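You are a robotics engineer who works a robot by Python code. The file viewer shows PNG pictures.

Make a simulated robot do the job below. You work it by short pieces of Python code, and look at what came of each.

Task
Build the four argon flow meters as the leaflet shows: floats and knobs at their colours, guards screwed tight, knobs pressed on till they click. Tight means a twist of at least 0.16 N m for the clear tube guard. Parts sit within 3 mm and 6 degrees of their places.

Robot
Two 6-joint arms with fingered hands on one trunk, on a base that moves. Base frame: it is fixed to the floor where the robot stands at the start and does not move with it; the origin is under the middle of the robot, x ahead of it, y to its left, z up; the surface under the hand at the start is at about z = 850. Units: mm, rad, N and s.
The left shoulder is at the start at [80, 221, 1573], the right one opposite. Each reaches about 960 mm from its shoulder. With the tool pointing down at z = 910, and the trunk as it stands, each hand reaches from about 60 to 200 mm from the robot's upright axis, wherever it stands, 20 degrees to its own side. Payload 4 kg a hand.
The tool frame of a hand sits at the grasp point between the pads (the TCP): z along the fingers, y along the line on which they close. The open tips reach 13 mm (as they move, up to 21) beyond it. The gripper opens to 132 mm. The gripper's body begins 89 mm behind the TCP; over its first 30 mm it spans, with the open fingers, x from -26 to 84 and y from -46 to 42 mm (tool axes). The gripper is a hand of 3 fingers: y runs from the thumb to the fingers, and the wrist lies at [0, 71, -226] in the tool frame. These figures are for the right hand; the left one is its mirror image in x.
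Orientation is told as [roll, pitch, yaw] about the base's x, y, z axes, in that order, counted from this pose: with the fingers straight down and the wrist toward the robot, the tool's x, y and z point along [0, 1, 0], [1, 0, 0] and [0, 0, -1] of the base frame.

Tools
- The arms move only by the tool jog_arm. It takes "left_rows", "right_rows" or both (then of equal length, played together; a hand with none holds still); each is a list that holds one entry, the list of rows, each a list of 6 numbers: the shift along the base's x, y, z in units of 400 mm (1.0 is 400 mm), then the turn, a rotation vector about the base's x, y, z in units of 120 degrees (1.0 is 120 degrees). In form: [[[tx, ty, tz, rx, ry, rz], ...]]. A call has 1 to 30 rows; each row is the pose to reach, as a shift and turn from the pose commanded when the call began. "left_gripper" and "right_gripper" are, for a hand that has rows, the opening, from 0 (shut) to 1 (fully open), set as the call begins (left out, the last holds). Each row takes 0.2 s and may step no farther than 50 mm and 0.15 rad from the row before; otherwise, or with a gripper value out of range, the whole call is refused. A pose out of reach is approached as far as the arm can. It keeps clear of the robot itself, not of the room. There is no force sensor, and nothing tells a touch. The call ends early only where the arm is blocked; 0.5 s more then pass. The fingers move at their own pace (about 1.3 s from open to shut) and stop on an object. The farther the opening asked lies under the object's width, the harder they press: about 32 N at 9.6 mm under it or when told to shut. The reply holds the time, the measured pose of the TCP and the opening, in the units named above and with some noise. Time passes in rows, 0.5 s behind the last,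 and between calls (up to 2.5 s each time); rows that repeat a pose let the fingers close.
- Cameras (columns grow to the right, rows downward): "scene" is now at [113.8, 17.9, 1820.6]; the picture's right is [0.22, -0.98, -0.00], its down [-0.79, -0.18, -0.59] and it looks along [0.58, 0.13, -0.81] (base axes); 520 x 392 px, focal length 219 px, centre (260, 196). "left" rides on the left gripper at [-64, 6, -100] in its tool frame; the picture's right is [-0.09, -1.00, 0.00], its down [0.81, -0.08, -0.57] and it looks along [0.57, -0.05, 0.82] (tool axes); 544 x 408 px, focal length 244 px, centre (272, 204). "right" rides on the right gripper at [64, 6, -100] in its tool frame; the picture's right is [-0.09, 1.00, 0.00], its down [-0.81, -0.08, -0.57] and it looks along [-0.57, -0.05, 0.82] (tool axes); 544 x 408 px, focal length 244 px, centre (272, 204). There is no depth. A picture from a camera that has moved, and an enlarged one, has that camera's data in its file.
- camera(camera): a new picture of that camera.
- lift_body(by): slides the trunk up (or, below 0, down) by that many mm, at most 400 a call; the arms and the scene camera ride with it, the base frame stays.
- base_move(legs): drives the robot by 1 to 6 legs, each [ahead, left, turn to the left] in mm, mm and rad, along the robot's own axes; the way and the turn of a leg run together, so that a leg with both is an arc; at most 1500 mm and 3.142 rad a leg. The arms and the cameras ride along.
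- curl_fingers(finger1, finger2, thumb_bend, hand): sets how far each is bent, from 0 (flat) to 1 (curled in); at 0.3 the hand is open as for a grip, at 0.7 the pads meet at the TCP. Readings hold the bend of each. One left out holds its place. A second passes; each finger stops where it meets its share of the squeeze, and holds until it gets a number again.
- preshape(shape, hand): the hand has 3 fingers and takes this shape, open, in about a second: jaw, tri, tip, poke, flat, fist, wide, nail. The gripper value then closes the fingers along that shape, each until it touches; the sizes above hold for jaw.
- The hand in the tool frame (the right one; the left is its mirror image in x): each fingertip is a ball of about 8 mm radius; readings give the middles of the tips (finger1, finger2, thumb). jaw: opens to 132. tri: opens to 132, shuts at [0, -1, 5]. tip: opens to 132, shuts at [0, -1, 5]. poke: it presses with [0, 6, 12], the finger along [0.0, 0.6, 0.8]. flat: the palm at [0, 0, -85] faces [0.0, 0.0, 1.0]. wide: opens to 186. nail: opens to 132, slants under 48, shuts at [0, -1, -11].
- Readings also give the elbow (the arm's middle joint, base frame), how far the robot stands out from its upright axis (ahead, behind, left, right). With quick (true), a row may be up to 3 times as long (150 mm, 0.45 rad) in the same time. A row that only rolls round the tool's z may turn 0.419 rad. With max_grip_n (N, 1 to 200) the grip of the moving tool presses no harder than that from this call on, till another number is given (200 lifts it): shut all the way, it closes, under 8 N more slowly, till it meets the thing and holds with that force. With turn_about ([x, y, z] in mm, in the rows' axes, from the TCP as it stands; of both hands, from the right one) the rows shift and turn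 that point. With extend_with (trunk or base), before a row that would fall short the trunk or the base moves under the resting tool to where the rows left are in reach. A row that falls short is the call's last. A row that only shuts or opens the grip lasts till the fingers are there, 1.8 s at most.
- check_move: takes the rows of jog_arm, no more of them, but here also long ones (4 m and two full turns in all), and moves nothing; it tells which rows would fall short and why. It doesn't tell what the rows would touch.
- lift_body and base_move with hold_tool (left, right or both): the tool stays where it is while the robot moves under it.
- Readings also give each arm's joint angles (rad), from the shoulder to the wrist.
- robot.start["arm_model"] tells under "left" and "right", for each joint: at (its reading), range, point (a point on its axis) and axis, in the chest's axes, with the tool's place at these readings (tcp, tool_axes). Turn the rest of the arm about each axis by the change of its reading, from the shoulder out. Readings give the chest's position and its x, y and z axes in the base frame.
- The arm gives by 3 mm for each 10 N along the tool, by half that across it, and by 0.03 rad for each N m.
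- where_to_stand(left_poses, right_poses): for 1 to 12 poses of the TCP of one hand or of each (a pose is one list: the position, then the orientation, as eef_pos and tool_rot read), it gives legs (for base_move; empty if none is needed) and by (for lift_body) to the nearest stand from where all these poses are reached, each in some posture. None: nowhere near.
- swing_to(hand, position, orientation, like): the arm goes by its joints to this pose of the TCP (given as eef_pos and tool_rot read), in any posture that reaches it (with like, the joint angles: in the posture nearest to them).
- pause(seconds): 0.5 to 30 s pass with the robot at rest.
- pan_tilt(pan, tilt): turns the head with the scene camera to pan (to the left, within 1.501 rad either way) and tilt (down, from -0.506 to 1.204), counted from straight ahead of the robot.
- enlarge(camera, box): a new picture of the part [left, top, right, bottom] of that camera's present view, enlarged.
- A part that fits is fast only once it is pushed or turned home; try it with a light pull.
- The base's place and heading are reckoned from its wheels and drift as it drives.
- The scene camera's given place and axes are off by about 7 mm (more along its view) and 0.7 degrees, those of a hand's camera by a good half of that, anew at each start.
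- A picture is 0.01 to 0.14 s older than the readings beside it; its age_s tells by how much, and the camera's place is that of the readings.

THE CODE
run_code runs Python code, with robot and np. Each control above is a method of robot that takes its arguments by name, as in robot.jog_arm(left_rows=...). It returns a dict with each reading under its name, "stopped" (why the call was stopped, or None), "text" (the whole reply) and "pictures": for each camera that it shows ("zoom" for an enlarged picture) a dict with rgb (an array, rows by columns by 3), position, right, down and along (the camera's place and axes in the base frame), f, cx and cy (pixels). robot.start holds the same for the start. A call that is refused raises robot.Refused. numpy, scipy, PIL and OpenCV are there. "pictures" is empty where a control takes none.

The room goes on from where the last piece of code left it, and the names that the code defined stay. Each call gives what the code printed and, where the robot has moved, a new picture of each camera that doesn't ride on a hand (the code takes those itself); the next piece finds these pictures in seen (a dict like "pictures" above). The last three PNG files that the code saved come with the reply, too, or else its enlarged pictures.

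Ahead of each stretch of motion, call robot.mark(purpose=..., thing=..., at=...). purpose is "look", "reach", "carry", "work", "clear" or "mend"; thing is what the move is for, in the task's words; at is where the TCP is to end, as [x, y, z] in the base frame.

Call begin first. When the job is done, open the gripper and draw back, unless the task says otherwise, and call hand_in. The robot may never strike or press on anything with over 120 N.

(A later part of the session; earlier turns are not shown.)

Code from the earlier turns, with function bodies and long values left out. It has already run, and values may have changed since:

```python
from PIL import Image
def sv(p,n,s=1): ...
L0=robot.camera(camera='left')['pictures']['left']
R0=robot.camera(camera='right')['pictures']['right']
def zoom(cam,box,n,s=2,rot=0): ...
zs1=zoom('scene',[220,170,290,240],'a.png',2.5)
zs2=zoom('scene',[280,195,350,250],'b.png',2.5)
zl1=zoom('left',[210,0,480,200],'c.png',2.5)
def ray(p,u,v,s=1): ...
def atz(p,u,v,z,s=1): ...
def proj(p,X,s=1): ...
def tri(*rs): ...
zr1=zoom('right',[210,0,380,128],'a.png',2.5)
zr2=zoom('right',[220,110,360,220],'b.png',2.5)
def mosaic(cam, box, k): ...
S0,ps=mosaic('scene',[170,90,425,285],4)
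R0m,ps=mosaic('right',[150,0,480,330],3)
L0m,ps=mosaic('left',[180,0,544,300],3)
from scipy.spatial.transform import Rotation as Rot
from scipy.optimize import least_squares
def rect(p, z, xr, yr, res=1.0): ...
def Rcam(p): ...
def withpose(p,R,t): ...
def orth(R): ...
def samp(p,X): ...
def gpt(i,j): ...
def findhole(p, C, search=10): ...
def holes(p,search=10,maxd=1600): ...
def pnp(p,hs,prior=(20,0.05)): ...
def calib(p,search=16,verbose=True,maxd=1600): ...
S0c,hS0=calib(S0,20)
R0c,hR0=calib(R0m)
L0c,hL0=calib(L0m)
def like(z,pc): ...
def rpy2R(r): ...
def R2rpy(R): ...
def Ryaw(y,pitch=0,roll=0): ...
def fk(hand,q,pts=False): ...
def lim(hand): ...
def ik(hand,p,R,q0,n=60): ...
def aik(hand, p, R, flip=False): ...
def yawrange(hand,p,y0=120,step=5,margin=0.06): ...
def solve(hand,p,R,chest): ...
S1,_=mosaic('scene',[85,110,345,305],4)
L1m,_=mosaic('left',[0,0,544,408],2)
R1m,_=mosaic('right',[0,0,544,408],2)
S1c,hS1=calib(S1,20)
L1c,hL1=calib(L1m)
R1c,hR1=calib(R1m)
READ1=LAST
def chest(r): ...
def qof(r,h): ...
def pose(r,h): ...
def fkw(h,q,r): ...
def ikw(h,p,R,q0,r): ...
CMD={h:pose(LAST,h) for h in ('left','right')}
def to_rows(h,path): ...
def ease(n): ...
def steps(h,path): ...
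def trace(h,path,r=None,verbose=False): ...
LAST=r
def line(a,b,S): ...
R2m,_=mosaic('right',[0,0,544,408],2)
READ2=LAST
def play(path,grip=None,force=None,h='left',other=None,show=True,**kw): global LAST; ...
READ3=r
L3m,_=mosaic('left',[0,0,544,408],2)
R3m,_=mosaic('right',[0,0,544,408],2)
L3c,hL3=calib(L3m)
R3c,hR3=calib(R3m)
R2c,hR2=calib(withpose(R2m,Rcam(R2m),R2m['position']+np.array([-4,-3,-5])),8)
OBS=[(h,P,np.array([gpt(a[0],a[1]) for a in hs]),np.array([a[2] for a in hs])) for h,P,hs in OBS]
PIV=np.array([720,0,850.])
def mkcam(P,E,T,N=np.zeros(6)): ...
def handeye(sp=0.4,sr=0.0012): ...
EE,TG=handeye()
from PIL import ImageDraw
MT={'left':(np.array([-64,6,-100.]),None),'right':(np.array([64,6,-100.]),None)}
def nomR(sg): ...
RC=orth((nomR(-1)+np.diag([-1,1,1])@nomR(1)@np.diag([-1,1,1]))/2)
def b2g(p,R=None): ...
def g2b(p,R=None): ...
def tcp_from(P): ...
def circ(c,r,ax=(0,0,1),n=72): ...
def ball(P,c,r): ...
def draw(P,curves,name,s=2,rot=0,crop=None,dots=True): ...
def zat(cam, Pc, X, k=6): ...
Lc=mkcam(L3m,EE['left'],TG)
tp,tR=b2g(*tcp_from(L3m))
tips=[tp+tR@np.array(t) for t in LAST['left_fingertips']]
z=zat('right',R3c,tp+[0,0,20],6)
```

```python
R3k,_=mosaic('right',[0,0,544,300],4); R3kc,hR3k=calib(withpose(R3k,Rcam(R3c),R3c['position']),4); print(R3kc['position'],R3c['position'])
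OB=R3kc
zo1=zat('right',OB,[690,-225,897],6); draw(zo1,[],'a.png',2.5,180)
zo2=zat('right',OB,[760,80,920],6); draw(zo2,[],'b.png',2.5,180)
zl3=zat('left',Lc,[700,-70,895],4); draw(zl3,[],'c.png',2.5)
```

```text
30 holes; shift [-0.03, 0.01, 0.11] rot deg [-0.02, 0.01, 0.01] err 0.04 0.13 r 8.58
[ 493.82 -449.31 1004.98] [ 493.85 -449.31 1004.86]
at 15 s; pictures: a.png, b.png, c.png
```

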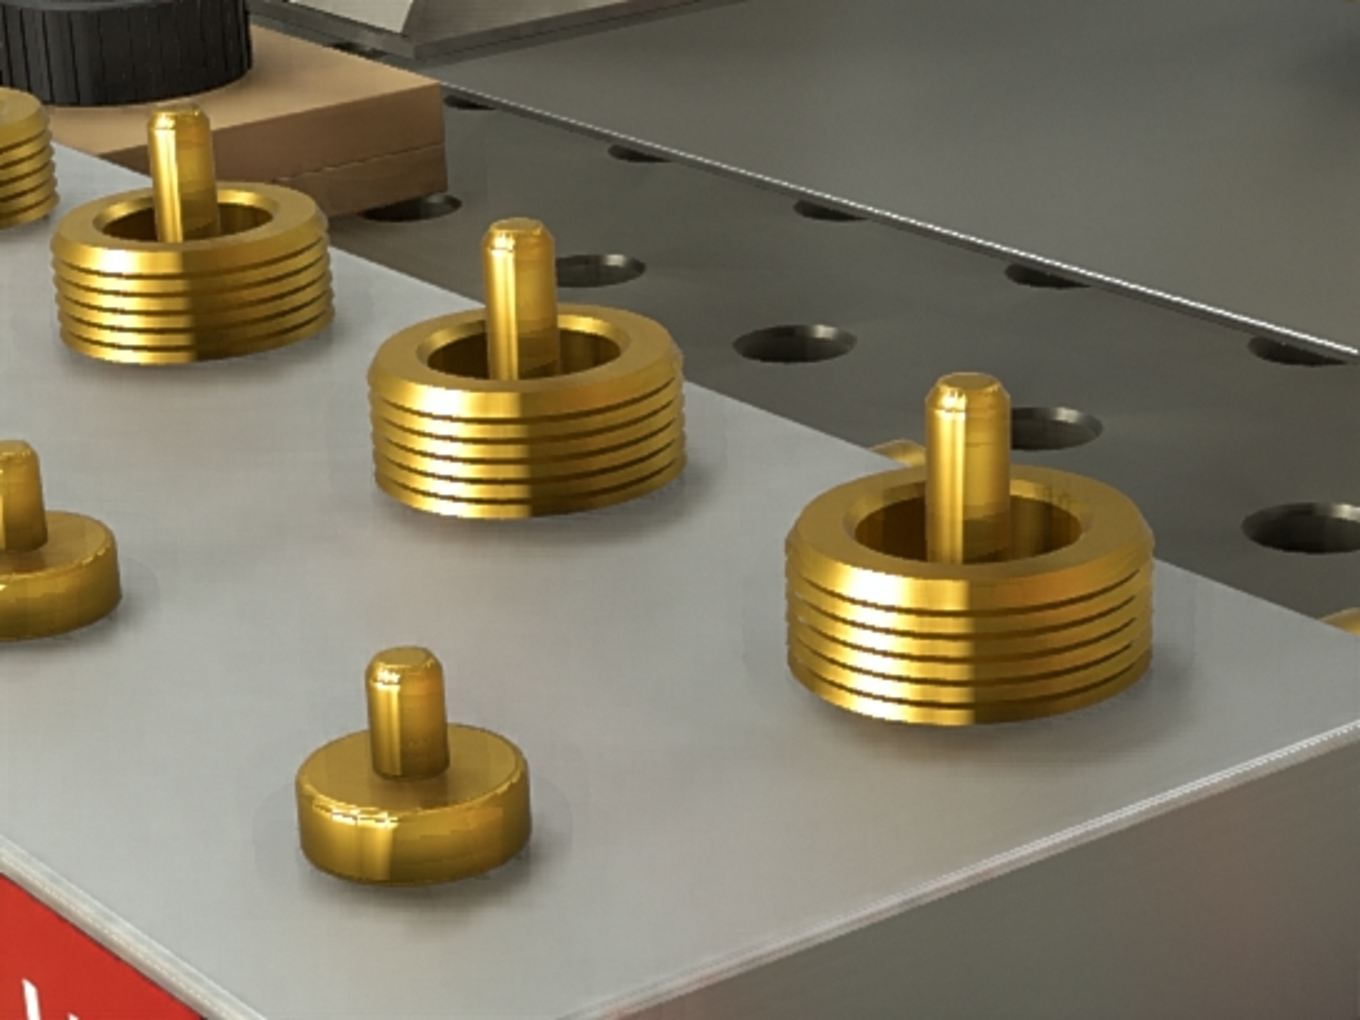

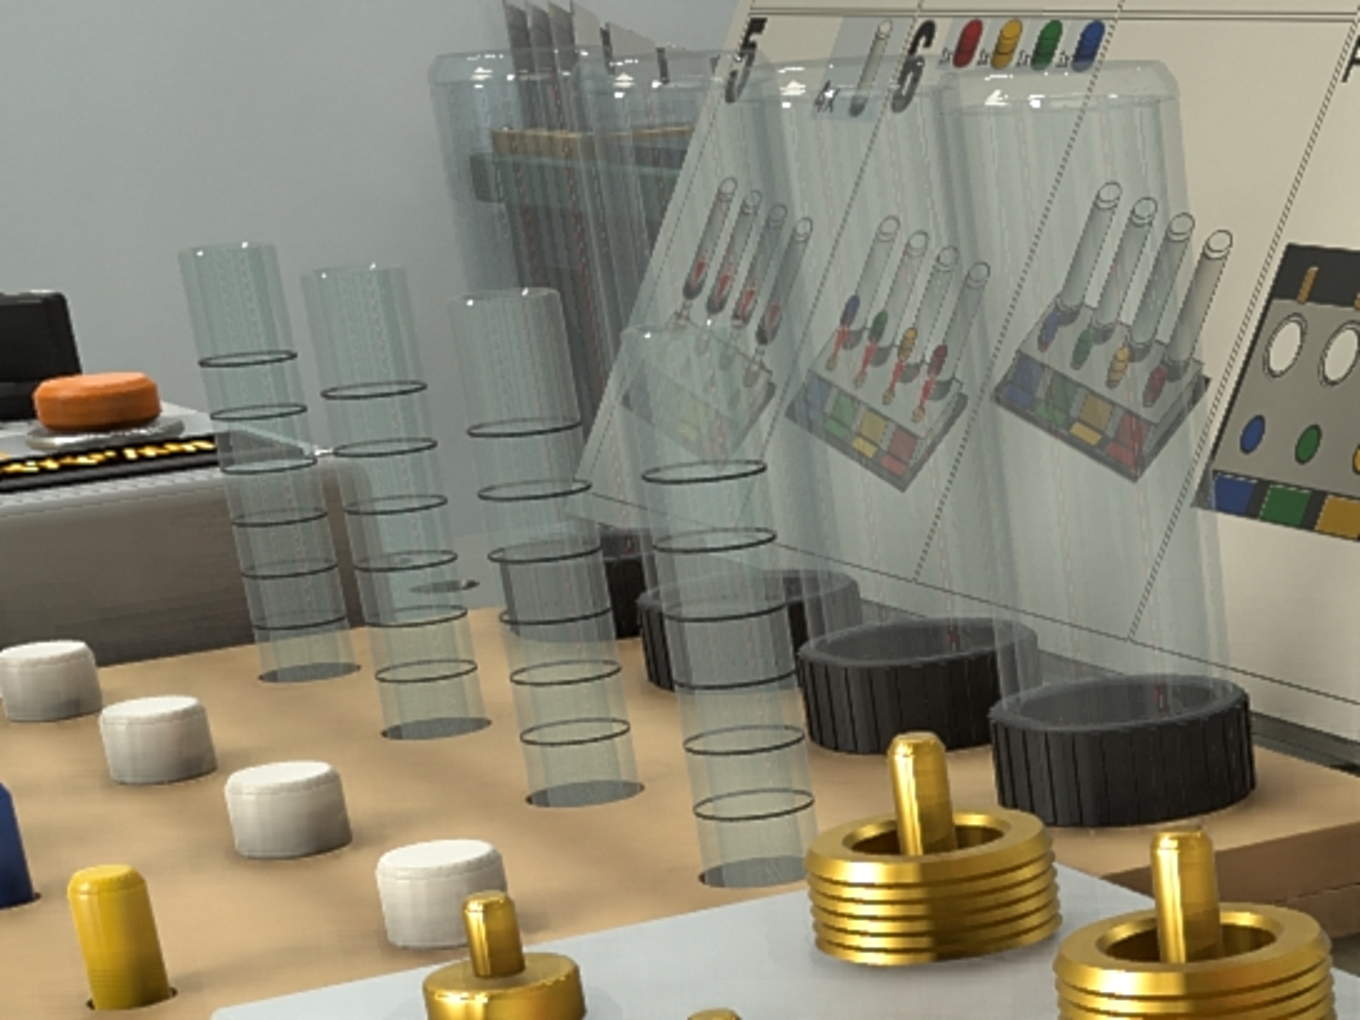

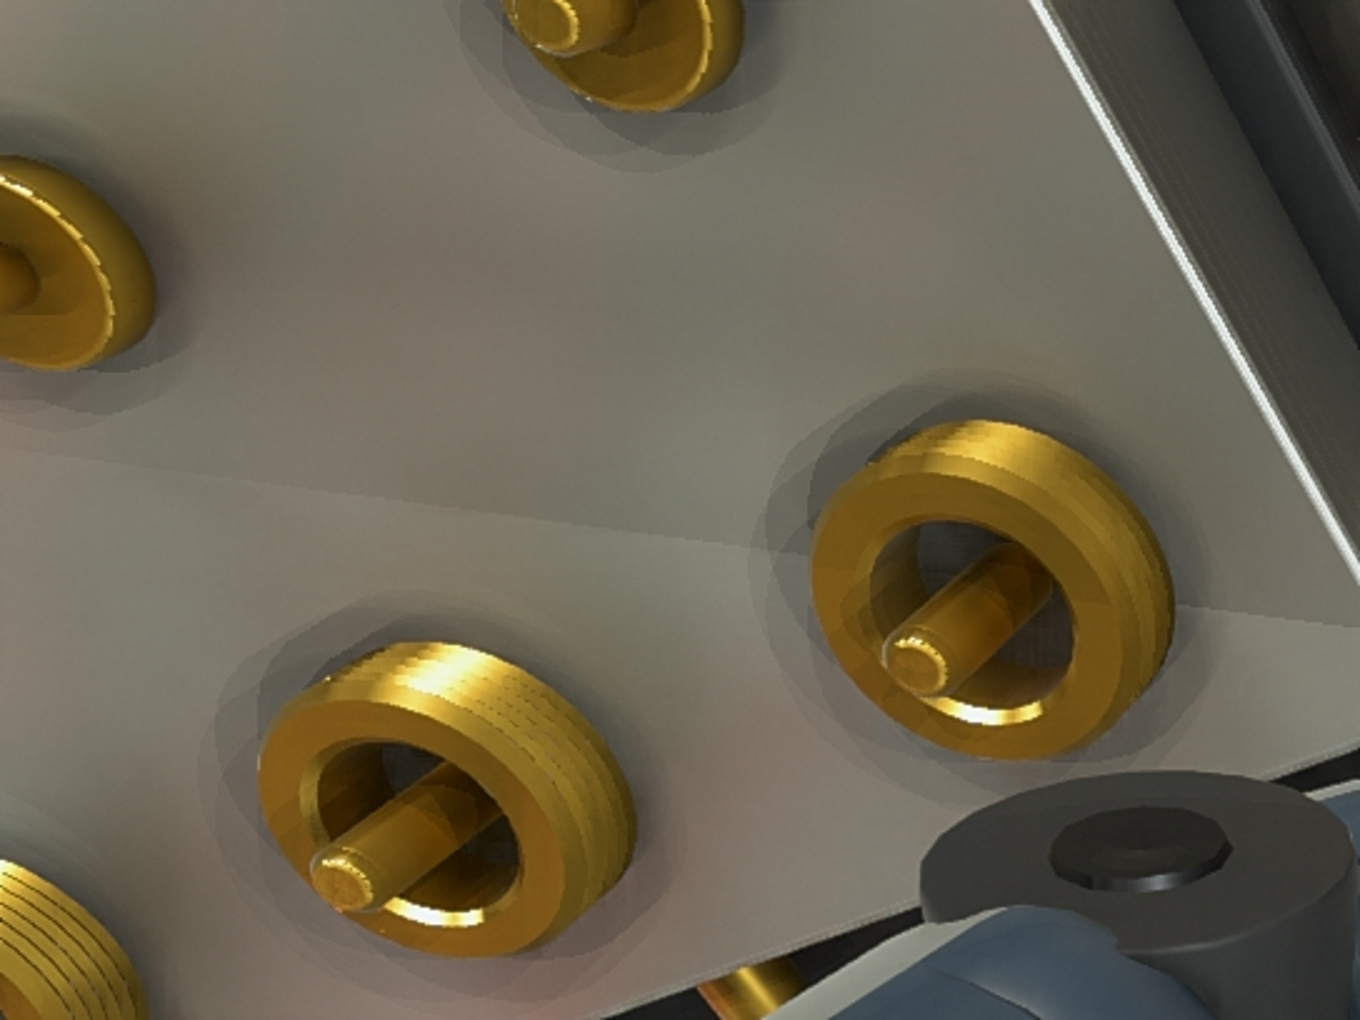

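```python
zl4=zat('left',Lc,[735,90,890],3); draw(zl4,[],'a.png',2.5)
zl5=zat('left',Lc,[680,-130,895],3); draw(zl5,[],'b.png',2.5)
zl6=zat('left',Lc,[780,200,900],3); draw(zl6,[],'c.png',2.5)
```

```text
at 15 s; pictures: a.png, b.png, c.png
```

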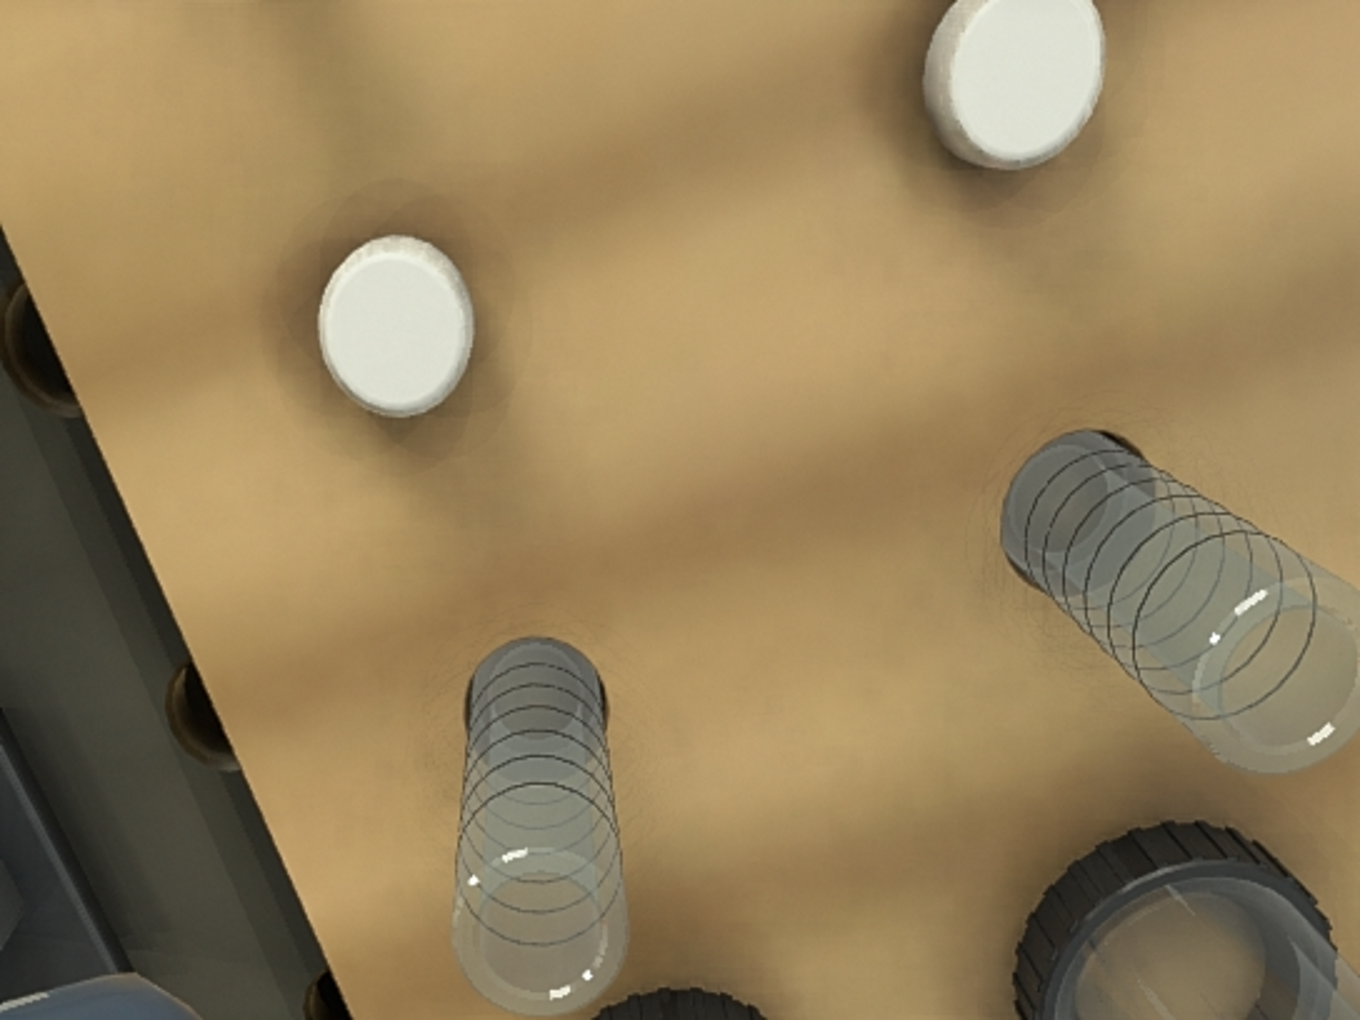

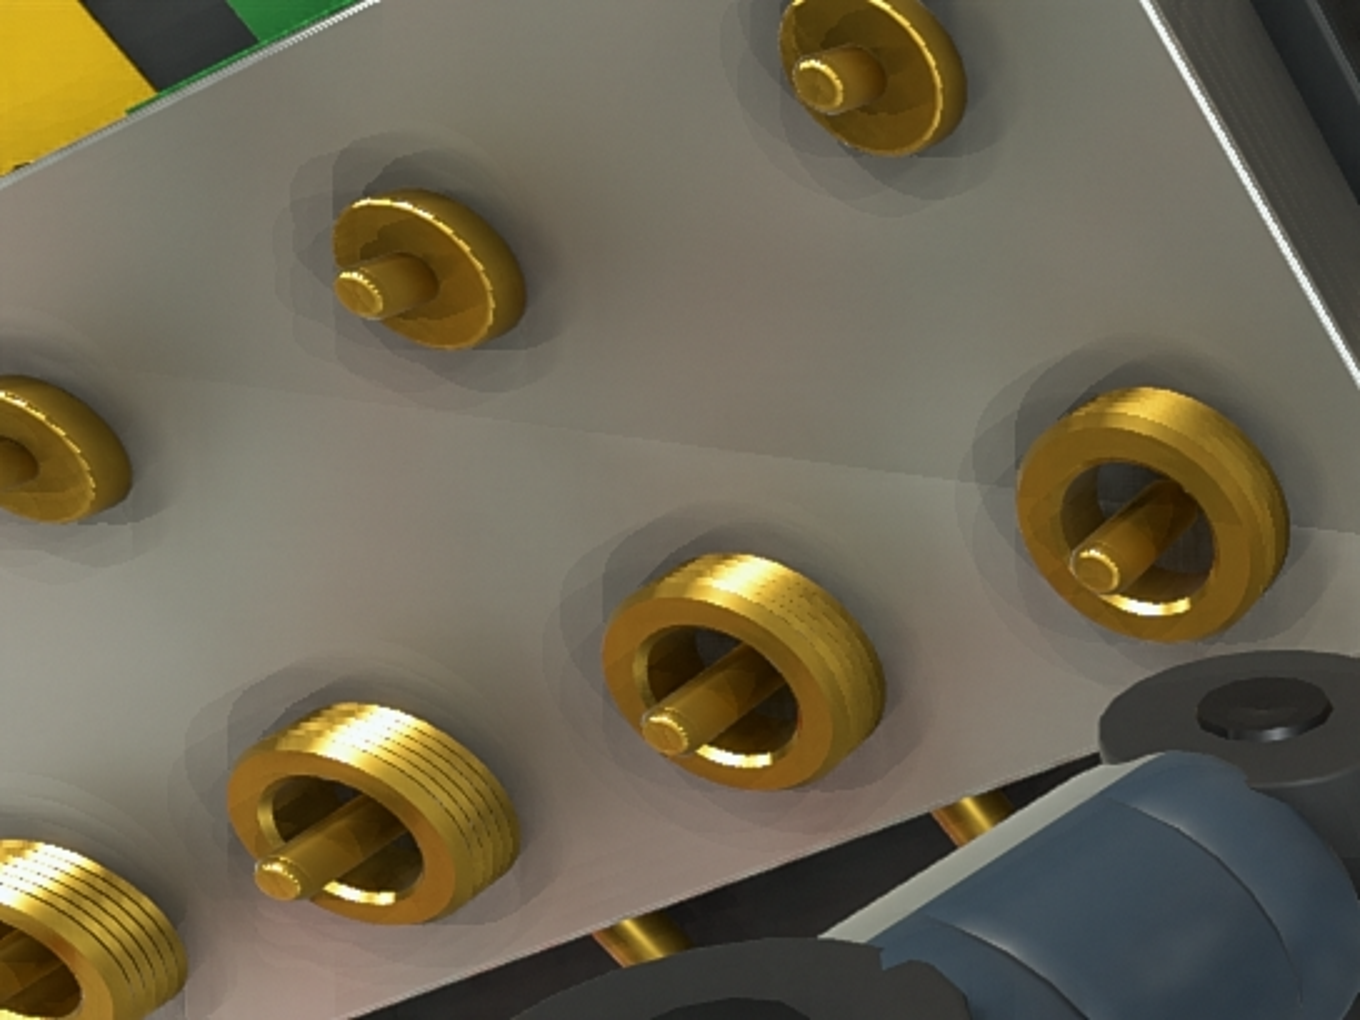

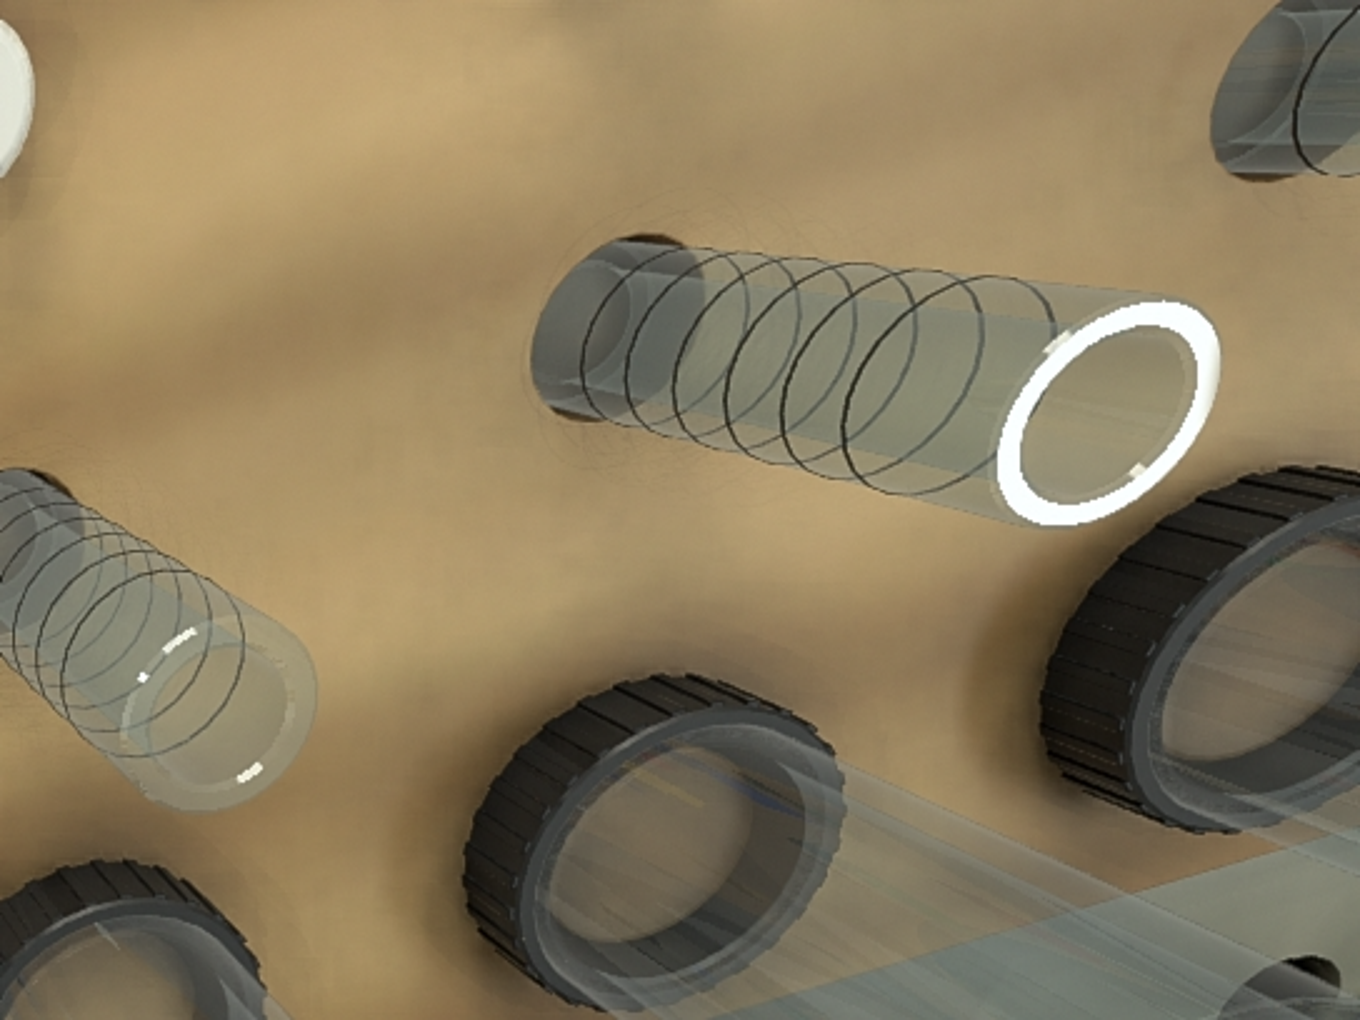

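```python
def nuv(P,u,v,s=2.5,rot=False):
    H,W=P['rgb'].shape[:2]
    if rot: u=W*s-u; v=H*s-v
    return np.array([(u/s-P['cx'])/P['f'],(v/s-P['cy'])/P['f']])
CAMS={'S0':S0c,'S1':S1c,'R0':R0c,'OB':OB,'L0':L0c,'L3':Lc}
HO={'S0':(S0,hS0),'S1':(S1,hS1),'R0':(R0m,hR0),'OB':(R3k,hR3k),'L0':(L0m,hL0),'L3':(L3m,hL3)}
ob=[]
def add(c,P,d,s=2.5,rot=False,w=1):
    for n,(u,v) in d.items(): ob.append((c,n,nuv(P,u,v,s,rot),w))
add('S0',zs1,{'stop3':(694,527),'stop2':(505,474),'stop1':(320,424),'stop4':(887,580),'fblue':(654,620),'fred':(460,565),'fgreen':(271,513),'fyellow':(852,677),'kyellow':(557,616),'kblue':(348,545),'kgreen':(405,688),'t3':(738,312),'t2':(543,261),'t4':(937,363),'h3':(735,440),'h2':(551,389),'h1':(371,340),'h4':(923,490)},w=0.6)
add('L0',zl1,{'stop3':(940,180),'stop2':(789,560),'stop1':(676,838),'fblue':(1192,232),'fred':(989,630),'fgreen':(845,912),'kyellow':(1139,440),'kblue':(920,805),'kgreen':(1254,712),'t3':(602,102),'t2':(487,548),'h3':(712,133),'h2':(603,493),'h1':(521,765)},w=0.6)
add('S0',zs2,{'pin1':(312,267),'pin2':(548,331),'pin3':(789,397),'pin4':(1033,465),'st1':(262,454),'st2':(502,520),'st3':(747,589),'st4':(997,659)},w=0.5)
add('R0',zr1,{'pin1':(850,361),'pin2':(801,911),'st1':(403,358),'st2':(414,893)})
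add('R0',zr2,{'pin3':(824,523),'pin4':(790,906),'st3':(426,495),'st4':(434,874)})
add('OB',zo1,{'pin4':(968,382),'pin3':(519,226),'pin2':(180,110),'st4':(404,656)},rot=True)
add('OB',zo2,{'pin1':(918,739),'st1':(488,899),'fyellow':(106,873),'stop4':(441,853),'stop3':(283,772),'stop2':(152,707),'stop1':(46,650),'h4':(758,871),'h3':(585,793),'h2':(437,728),'h1':(309,672),'t3':(504,295),'t2':(355,271),'t1':(226,248)},rot=True)
add('L3',zl3,{'pin1':(914,665),'pin2':(342,880)})
add('L3',zl4,{'stop4':(397,332),'stop3':(1026,70),'t4':(540,932),'h4':(536,712)})
add('L3',zl5,{'st1':(817,84),'st2':(359,294),'pin3':(277,879)})
add('L3',zl6,{'t2':(1107,413),'t3':(218,717),'h2':(618,328)})
add('S1',S1,{'kred':(306,622),'kgreen':(388,659),'kblue':(378,598),'stop1':(380,545),'t1':(385,463),'t2':(457,483)},s=1.3,w=0.4)
names=sorted({o[1] for o in ob}-{'kred'}); ob=[o for o in ob if o[1]!='kred']; cn=list(CAMS)
def nray(c,uv):
    d=Rcam(c)@np.array([uv[0],uv[1],1]); return c['position'],d/np.linalg.norm(d)
X0=np.array([tri(*[nray(CAMS[c],uv) for c,n2,uv,w in ob if n2==n])[0] for n in names])
HX={c:(np.array([gpt(a[0],a[1]) for a in HO[c][1]]),np.array([nuv(HO[c][0],*a[2],1) for a in HO[c][1]])) for c in cn}
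def unpack(x):
    C={c:(Rot.from_rotvec(x[6*k+3:6*k+6]).as_matrix()@Rcam(CAMS[c]),CAMS[c]['position']+x[6*k:6*k+3]) for k,c in enumerate(cn)}
    return C,X0+x[6*len(cn):].reshape(-1,3)
def bres(x):
    C,X=unpack(x); o=[]
    for c,n,uv,w in ob:
        d=(X[names.index(n)]-C[c][1])@C[c][0]; o.append((d[:2]/d[2]-uv)*d[2]*w/0.2)
    for c in cn:
        d=(HX[c][0]-C[c][1])@C[c][0]; o.append(((d[:,:2]/d[:,2:]-HX[c][1])*d[:,2:]).ravel()/0.15)
    return np.concatenate(o)
f=least_squares(bres,np.zeros(6*len(cn)+X0.size),loss='soft_l1',x_scale=np.array([1,1,1,.003,.003,.003]*len(cn)+[1]*X0.size))
C,X=unpack(f.x); PT=dict(zip(names,X))
for k,c in enumerate(cn): print(c,f.x[6*k:6*k+3],np.degrees(f.x[6*k+3:6*k+6]))
for n in names: print(n,PT[n])
print('worst',sorted([(round(float(np.hypot(*f.fun[2*i:2*i+2])*0.2/o[3]),2),o[0],o[1]) for i,o in enumerate(ob)])[::-1][:6])
BC={c:withpose(CAMS[c],*C[c]) for c in cn}
PT['kred']=atz(withpose(S1,*C['S1']),306,622,PT['kgreen'][2],1.3); print(PT['kred'])
# hand-eye again, with the points
o3=[o for o in ob if o[0]=='L3']
h,P,XX,UU=OBS[1]
OBS[1]=(h,P,np.vstack([HX['L3'][0]]+[PT[o[1]] for o in o3]),np.vstack([HX['L3'][1]]+[o[2] for o in o3])*P['f']+[P['cx'],P['cy']])
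EE,TG=handeye()
```

```text
S0 [ 0.16 -0.37  0.14] [0.02 0.01 0.  ]
S1 [-0.01  0.01  0.  ] [-0. -0.  0.]
R0 [ 0.15 -0.01  0.  ] [ 0.    0.02 -0.01]
OB [-0.09  0.07  0.11] [-0.03  0.    0.  ]
L0 [ 3.52 -0.53 -0.62] [0.19 0.41 0.08]
L3 [ 1.9  -0.19 -1.37] [ 0.04 -0.05 -0.01]
fblue [667.99 145.15 884.92]
fgreen [681.71 292.19 884.56]
fred [674.92 218.9  885.21]
fyellow [660.66  71.68 885.5 ]
h1 [777.01 284.15 867.67]
h2 [769.99 209.79 867.66]
h3 [762.71 135.96 867.82]
h4 [755.64  62.62 867.97]
kblue [674.7  260.68 884.67]
kgreen [621.88 224.16 884.67]
kyellow [662.24 179.24 884.48]
pin1 [721.43 -49.69 909.7 ]
pin2 [ 715.21 -115.49  909.57]
pin3 [ 708.91 -180.87  909.77]
pin4 [ 702.78 -246.48  909.74]
st1 [665.64 -44.51 900.54]
st2 [ 659.53 -110.3   900.48]
st3 [ 653.09 -175.67  900.72]
st4 [ 647.   -241.42  900.93]
stop1 [728.19 287.96 879.5 ]
stop2 [720.63 214.24 879.54]
stop3 [713.88 140.75 879.76]
stop4 [707.2   67.35 879.61]
t1 [776.04 281.5  947.61]
t2 [770.2  209.94 947.28]
t3 [763.17 136.1  947.6 ]
t4 [755.96  62.66 947.95]
worst [(2.04, 'S1', 'kgreen'), (1.6, 'S0', 'st4'), (1.22, 'S1', 'kblue'), (1.04, 'S0', 'st2'), (1.03, 'S0', 'st3'), (1.01, 'S1', 'stop1')]
[640.74 310.85 884.67]
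EL [ 1.04 -0.4  -3.76] [0.32 0.06 0.11] sd [0.6  0.8  1.53] [0.05 0.07 0.08]
ER [-2.86 -1.61  0.15] [ 0.46  0.35 -0.01]
T [-3.53 -1.68 -3.82] -0.20636516811278255 sd [0.58 0.4  1.46]
left [-0.16 -0.44  0.82] [ 0.01 -0.04 -0.  ]
left [ 0.33 -0.09 -0.8 ] [ 0.05 -0.    0.01]
right [-0.12  0.41 -0.85] [0.03 0.07 0.01]
right [0.19 0.09 0.05] [-0.02 -0.01 -0.  ]
right [-0.18  0.01  0.48] [0.11 0.05 0.04]
at 15 s; pictures: none, as the robot has not moved
```

```python
def intool(P,u,v,s,x,tp,tR):
    o,d=ray(P,u,v,s); o=tR.T@(o-tp); d=tR.T@d; return o+d*(x-o[0])/d[0]
Lc=mkcam(L3m,EE['left'],TG); tp,tR=b2g(*tcp_from(L3m))
for n,u,v,x in (('f1 dip',336,332,-22),('f1 pip',188,426,-23),('th ip',695,441,-6),('th mp',858,520,-12)): print(n,intool(Lc,u,v,1,x,tp,tR))
L1cc=mkcam(L1m,EE['left'],TG); tp1,tR1=b2g(*tcp_from(L1m))
for n,u,v,x in (('f1 dip',163,333,-22),('f1 pip',96,443,-23),('th ip',842,440,-6),('th mp',905,540,-12)): print('open',n,intool(L1cc,u,v,1,x,tp1,tR1))
OB=BC['OB']; L3b=BC['L3']
dS=np.array([-6.23,-65.58,0])
SEAT=[np.array([721.45,-49.75,0])+k*dS for k in range(4)]; STEM=[np.array([665.7,-44.55,0])+k*dS for k in range(4)]
def Z(p,z): return np.array([p[0],p[1],z],float)
z=like(zo1,OB); cs=[]
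for k in range(4):
    cs+=[circ(Z(SEAT[k],885),15),circ(Z(SEAT[k],897),13.7),circ(Z(SEAT[k],897),10.2),circ(Z(SEAT[k],909.7),2.7),circ(Z(STEM[k],885),9),circ(Z(STEM[k],891),9),circ(Z(STEM[k],900.7),2.3)]
draw(z,cs,'a.png',2.5,180)
dB=np.array([7.15,73.65,0])
TUBE=[np.array([755.6,62.5,0])+k*dB for k in range(4)]; STOP=[np.array([706.9,67.2,0])+k*dB for k in range(4)]; GUARD=[np.array([814.8,56.8,0])+k*dB for k in range(4)]
cs=[]
for k in range(4):
    cs+=[circ(Z(TUBE[k],947.7),8.5),circ(Z(TUBE[k],947.7),6.3),circ(Z(TUBE[k],867.8),9.2),circ(Z(STOP[k],879.6),8.5),circ(Z(GUARD[k],867.8),20),circ(Z(GUARD[k],883),20),circ(Z(GUARD[k],982),18)]
draw(like(zl6,L3b),cs,'b.png',2.5); draw(like(zo2,OB),cs+[circ(PT['fyellow'],5),circ(Z(PT['fyellow'],867.8),5.7)],'c.png',2.5,180)
```

```text
f1 dip [-22.    40.6  -18.28]
f1 pip [-23.    48.99 -50.33]
th ip [ -6.   -32.12 -23.19]
th mp [-12.   -50.48 -48.81]
open f1 dip [-22.    68.77 -23.95]
open f1 pip [-23.    57.5  -54.91]
open th ip [ -6.  -66.1 -19. ]
open th mp [-12.   -56.05 -52.44]
at 15 s; pictures: a.png, b.png, c.png
```

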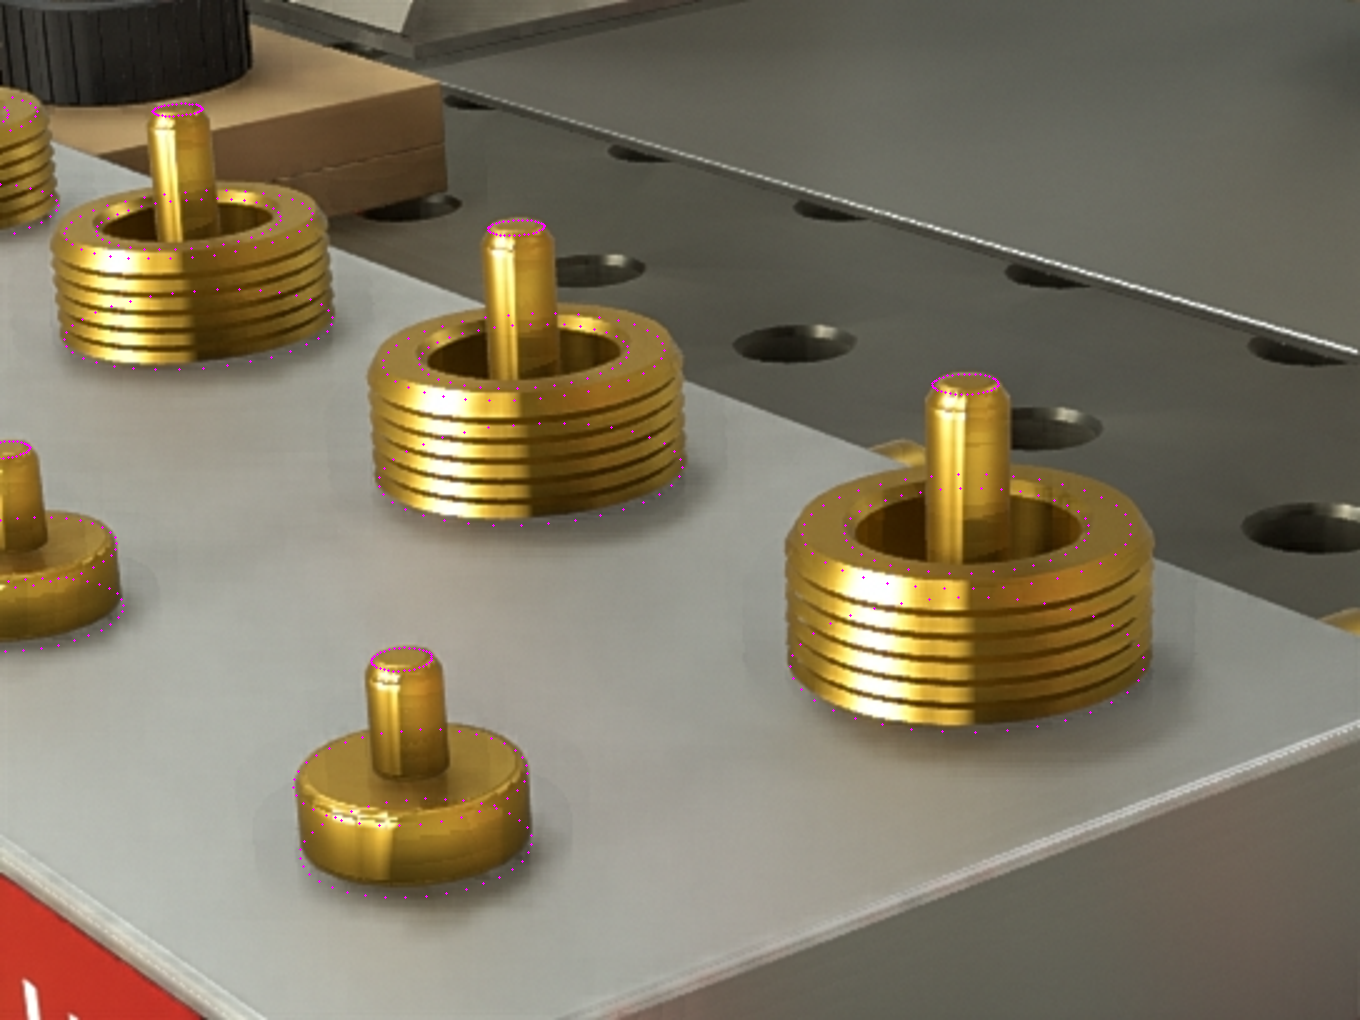

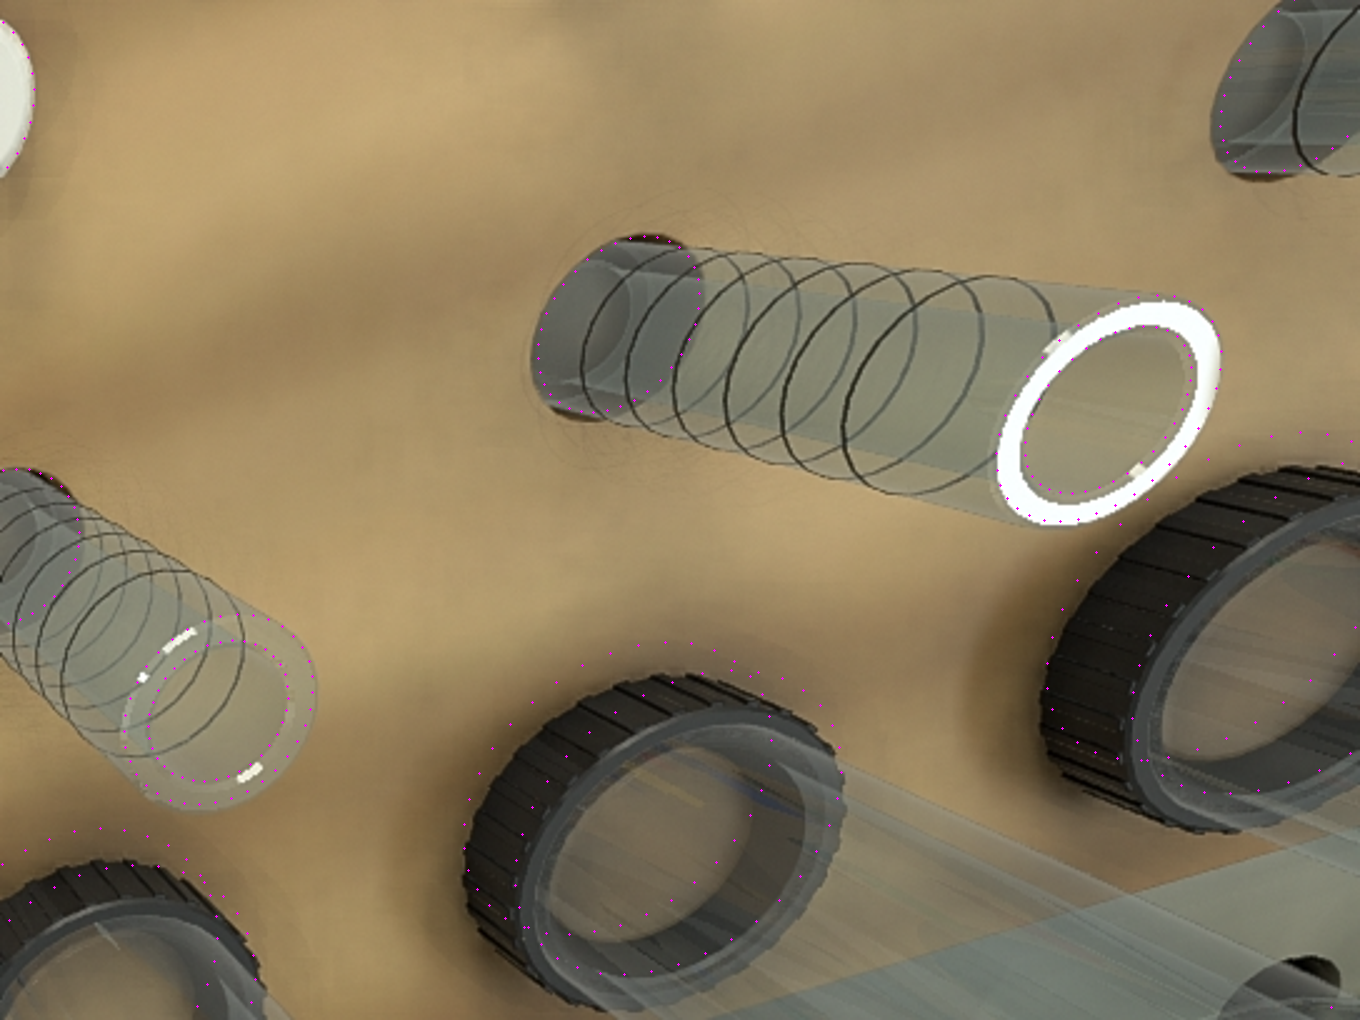

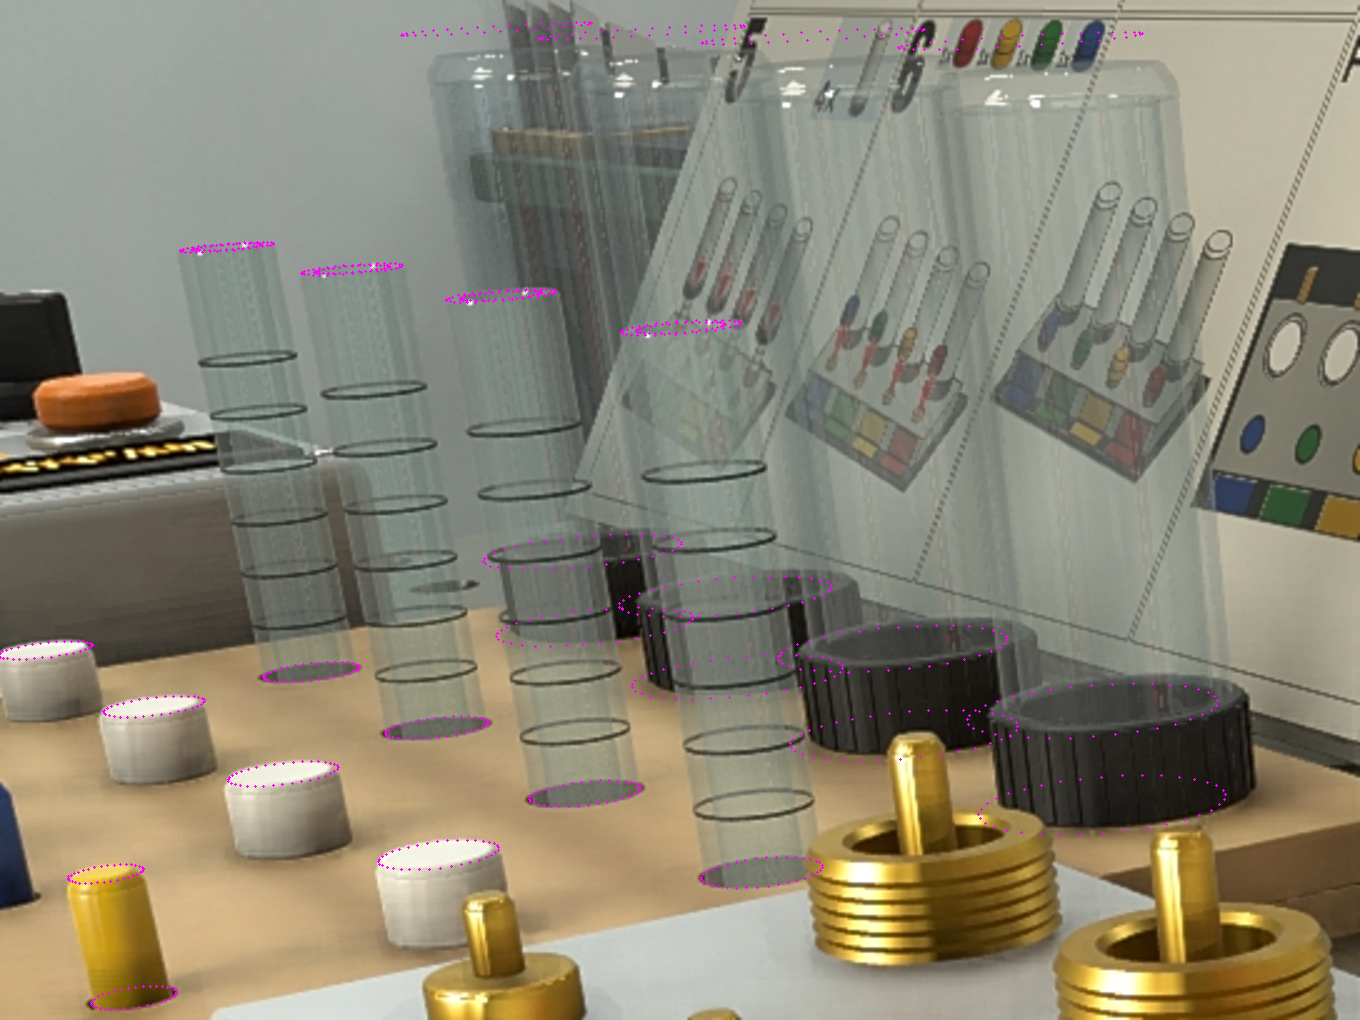

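```python
GUARD=[np.array([819.3,56.4,0])+k*dB for k in range(4)]
YAW=np.radians(-120)
def G(p,yaw=None,R=None):
    R=Ryaw(YAW if yaw is None else yaw) if R is None else R
    return g2b(np.array(p,float),R)
def seg(a,b,v=40,w=0.13,nmin=2):
    d=np.linalg.norm(b[0]-a[0]); an=Rot.from_matrix(b[1]@a[1].T).magnitude()
    n=max(nmin,int(np.ceil(max(d/v,an/w)*1.25)))
    return line(a,b,ease(n))
def lcam(k=None):
    P=robot.camera(camera='left')['pictures']['left']; c=mkcam(P,EE['left'],TG); tp,tR=b2g(*tcp_from(P)); return P,c,tp,tR
RG=Ryaw(YAW)
tgt=Z(TUBE[0],941)-RG@np.array([0,3.0,0])
robot.mark(purpose='reach',thing='flow tube',at=g2b(tgt).tolist())
a=CMD['left']; b=G(tgt)
path=[(np.array([*(a[0]+(b[0]-a[0])*min(1,s*2))[:2],p[2]]),R) for s,(p,R) in zip(ease(7),line(a,b,ease(7)))]
r=play(path)
P,Lc,tp,tR=lcam(); print(tp,tgt)
z=zat('left',Lc,tp+[0,0,-15],3); tips=[tp+tR@np.array(t) for t in LAST['left_fingertips']]
draw(z,[ball(z,t,8) for t in tips]+[circ(Z(TUBE[0],h),8.7) for h in (947.7,927.7,877.7)],'a.png',2.5)
z=zat('right',OB,tp+[0,0,-20],6); draw(z,[ball(z,t,8) for t in tips]+[circ(Z(TUBE[0],h),8.7) for h in (947.7,927.7,877.7)],'b.png',2.5,180)
print(robot.camera(camera='right')['pictures']['right']['position'],R3m['position'])
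```

```text
t 16.6 pos [760.1  66.9 945.7] err [-0.3 -0.   0.9] rot err [-0.07  0.11 -0.18] gap 36.2 [[-12.1, 24.6, 4.5], [11.6, 26.0, 5.9], [0.3, -26.8, 3.7]]
[756.44  64.52 942.63] [757.1  65.1 941. ]
[ 497.3 -446.2 1009.8] [ 497.4 -446.2 1009.8]
at 17 s; pictures: scene, a.png, b.png
```

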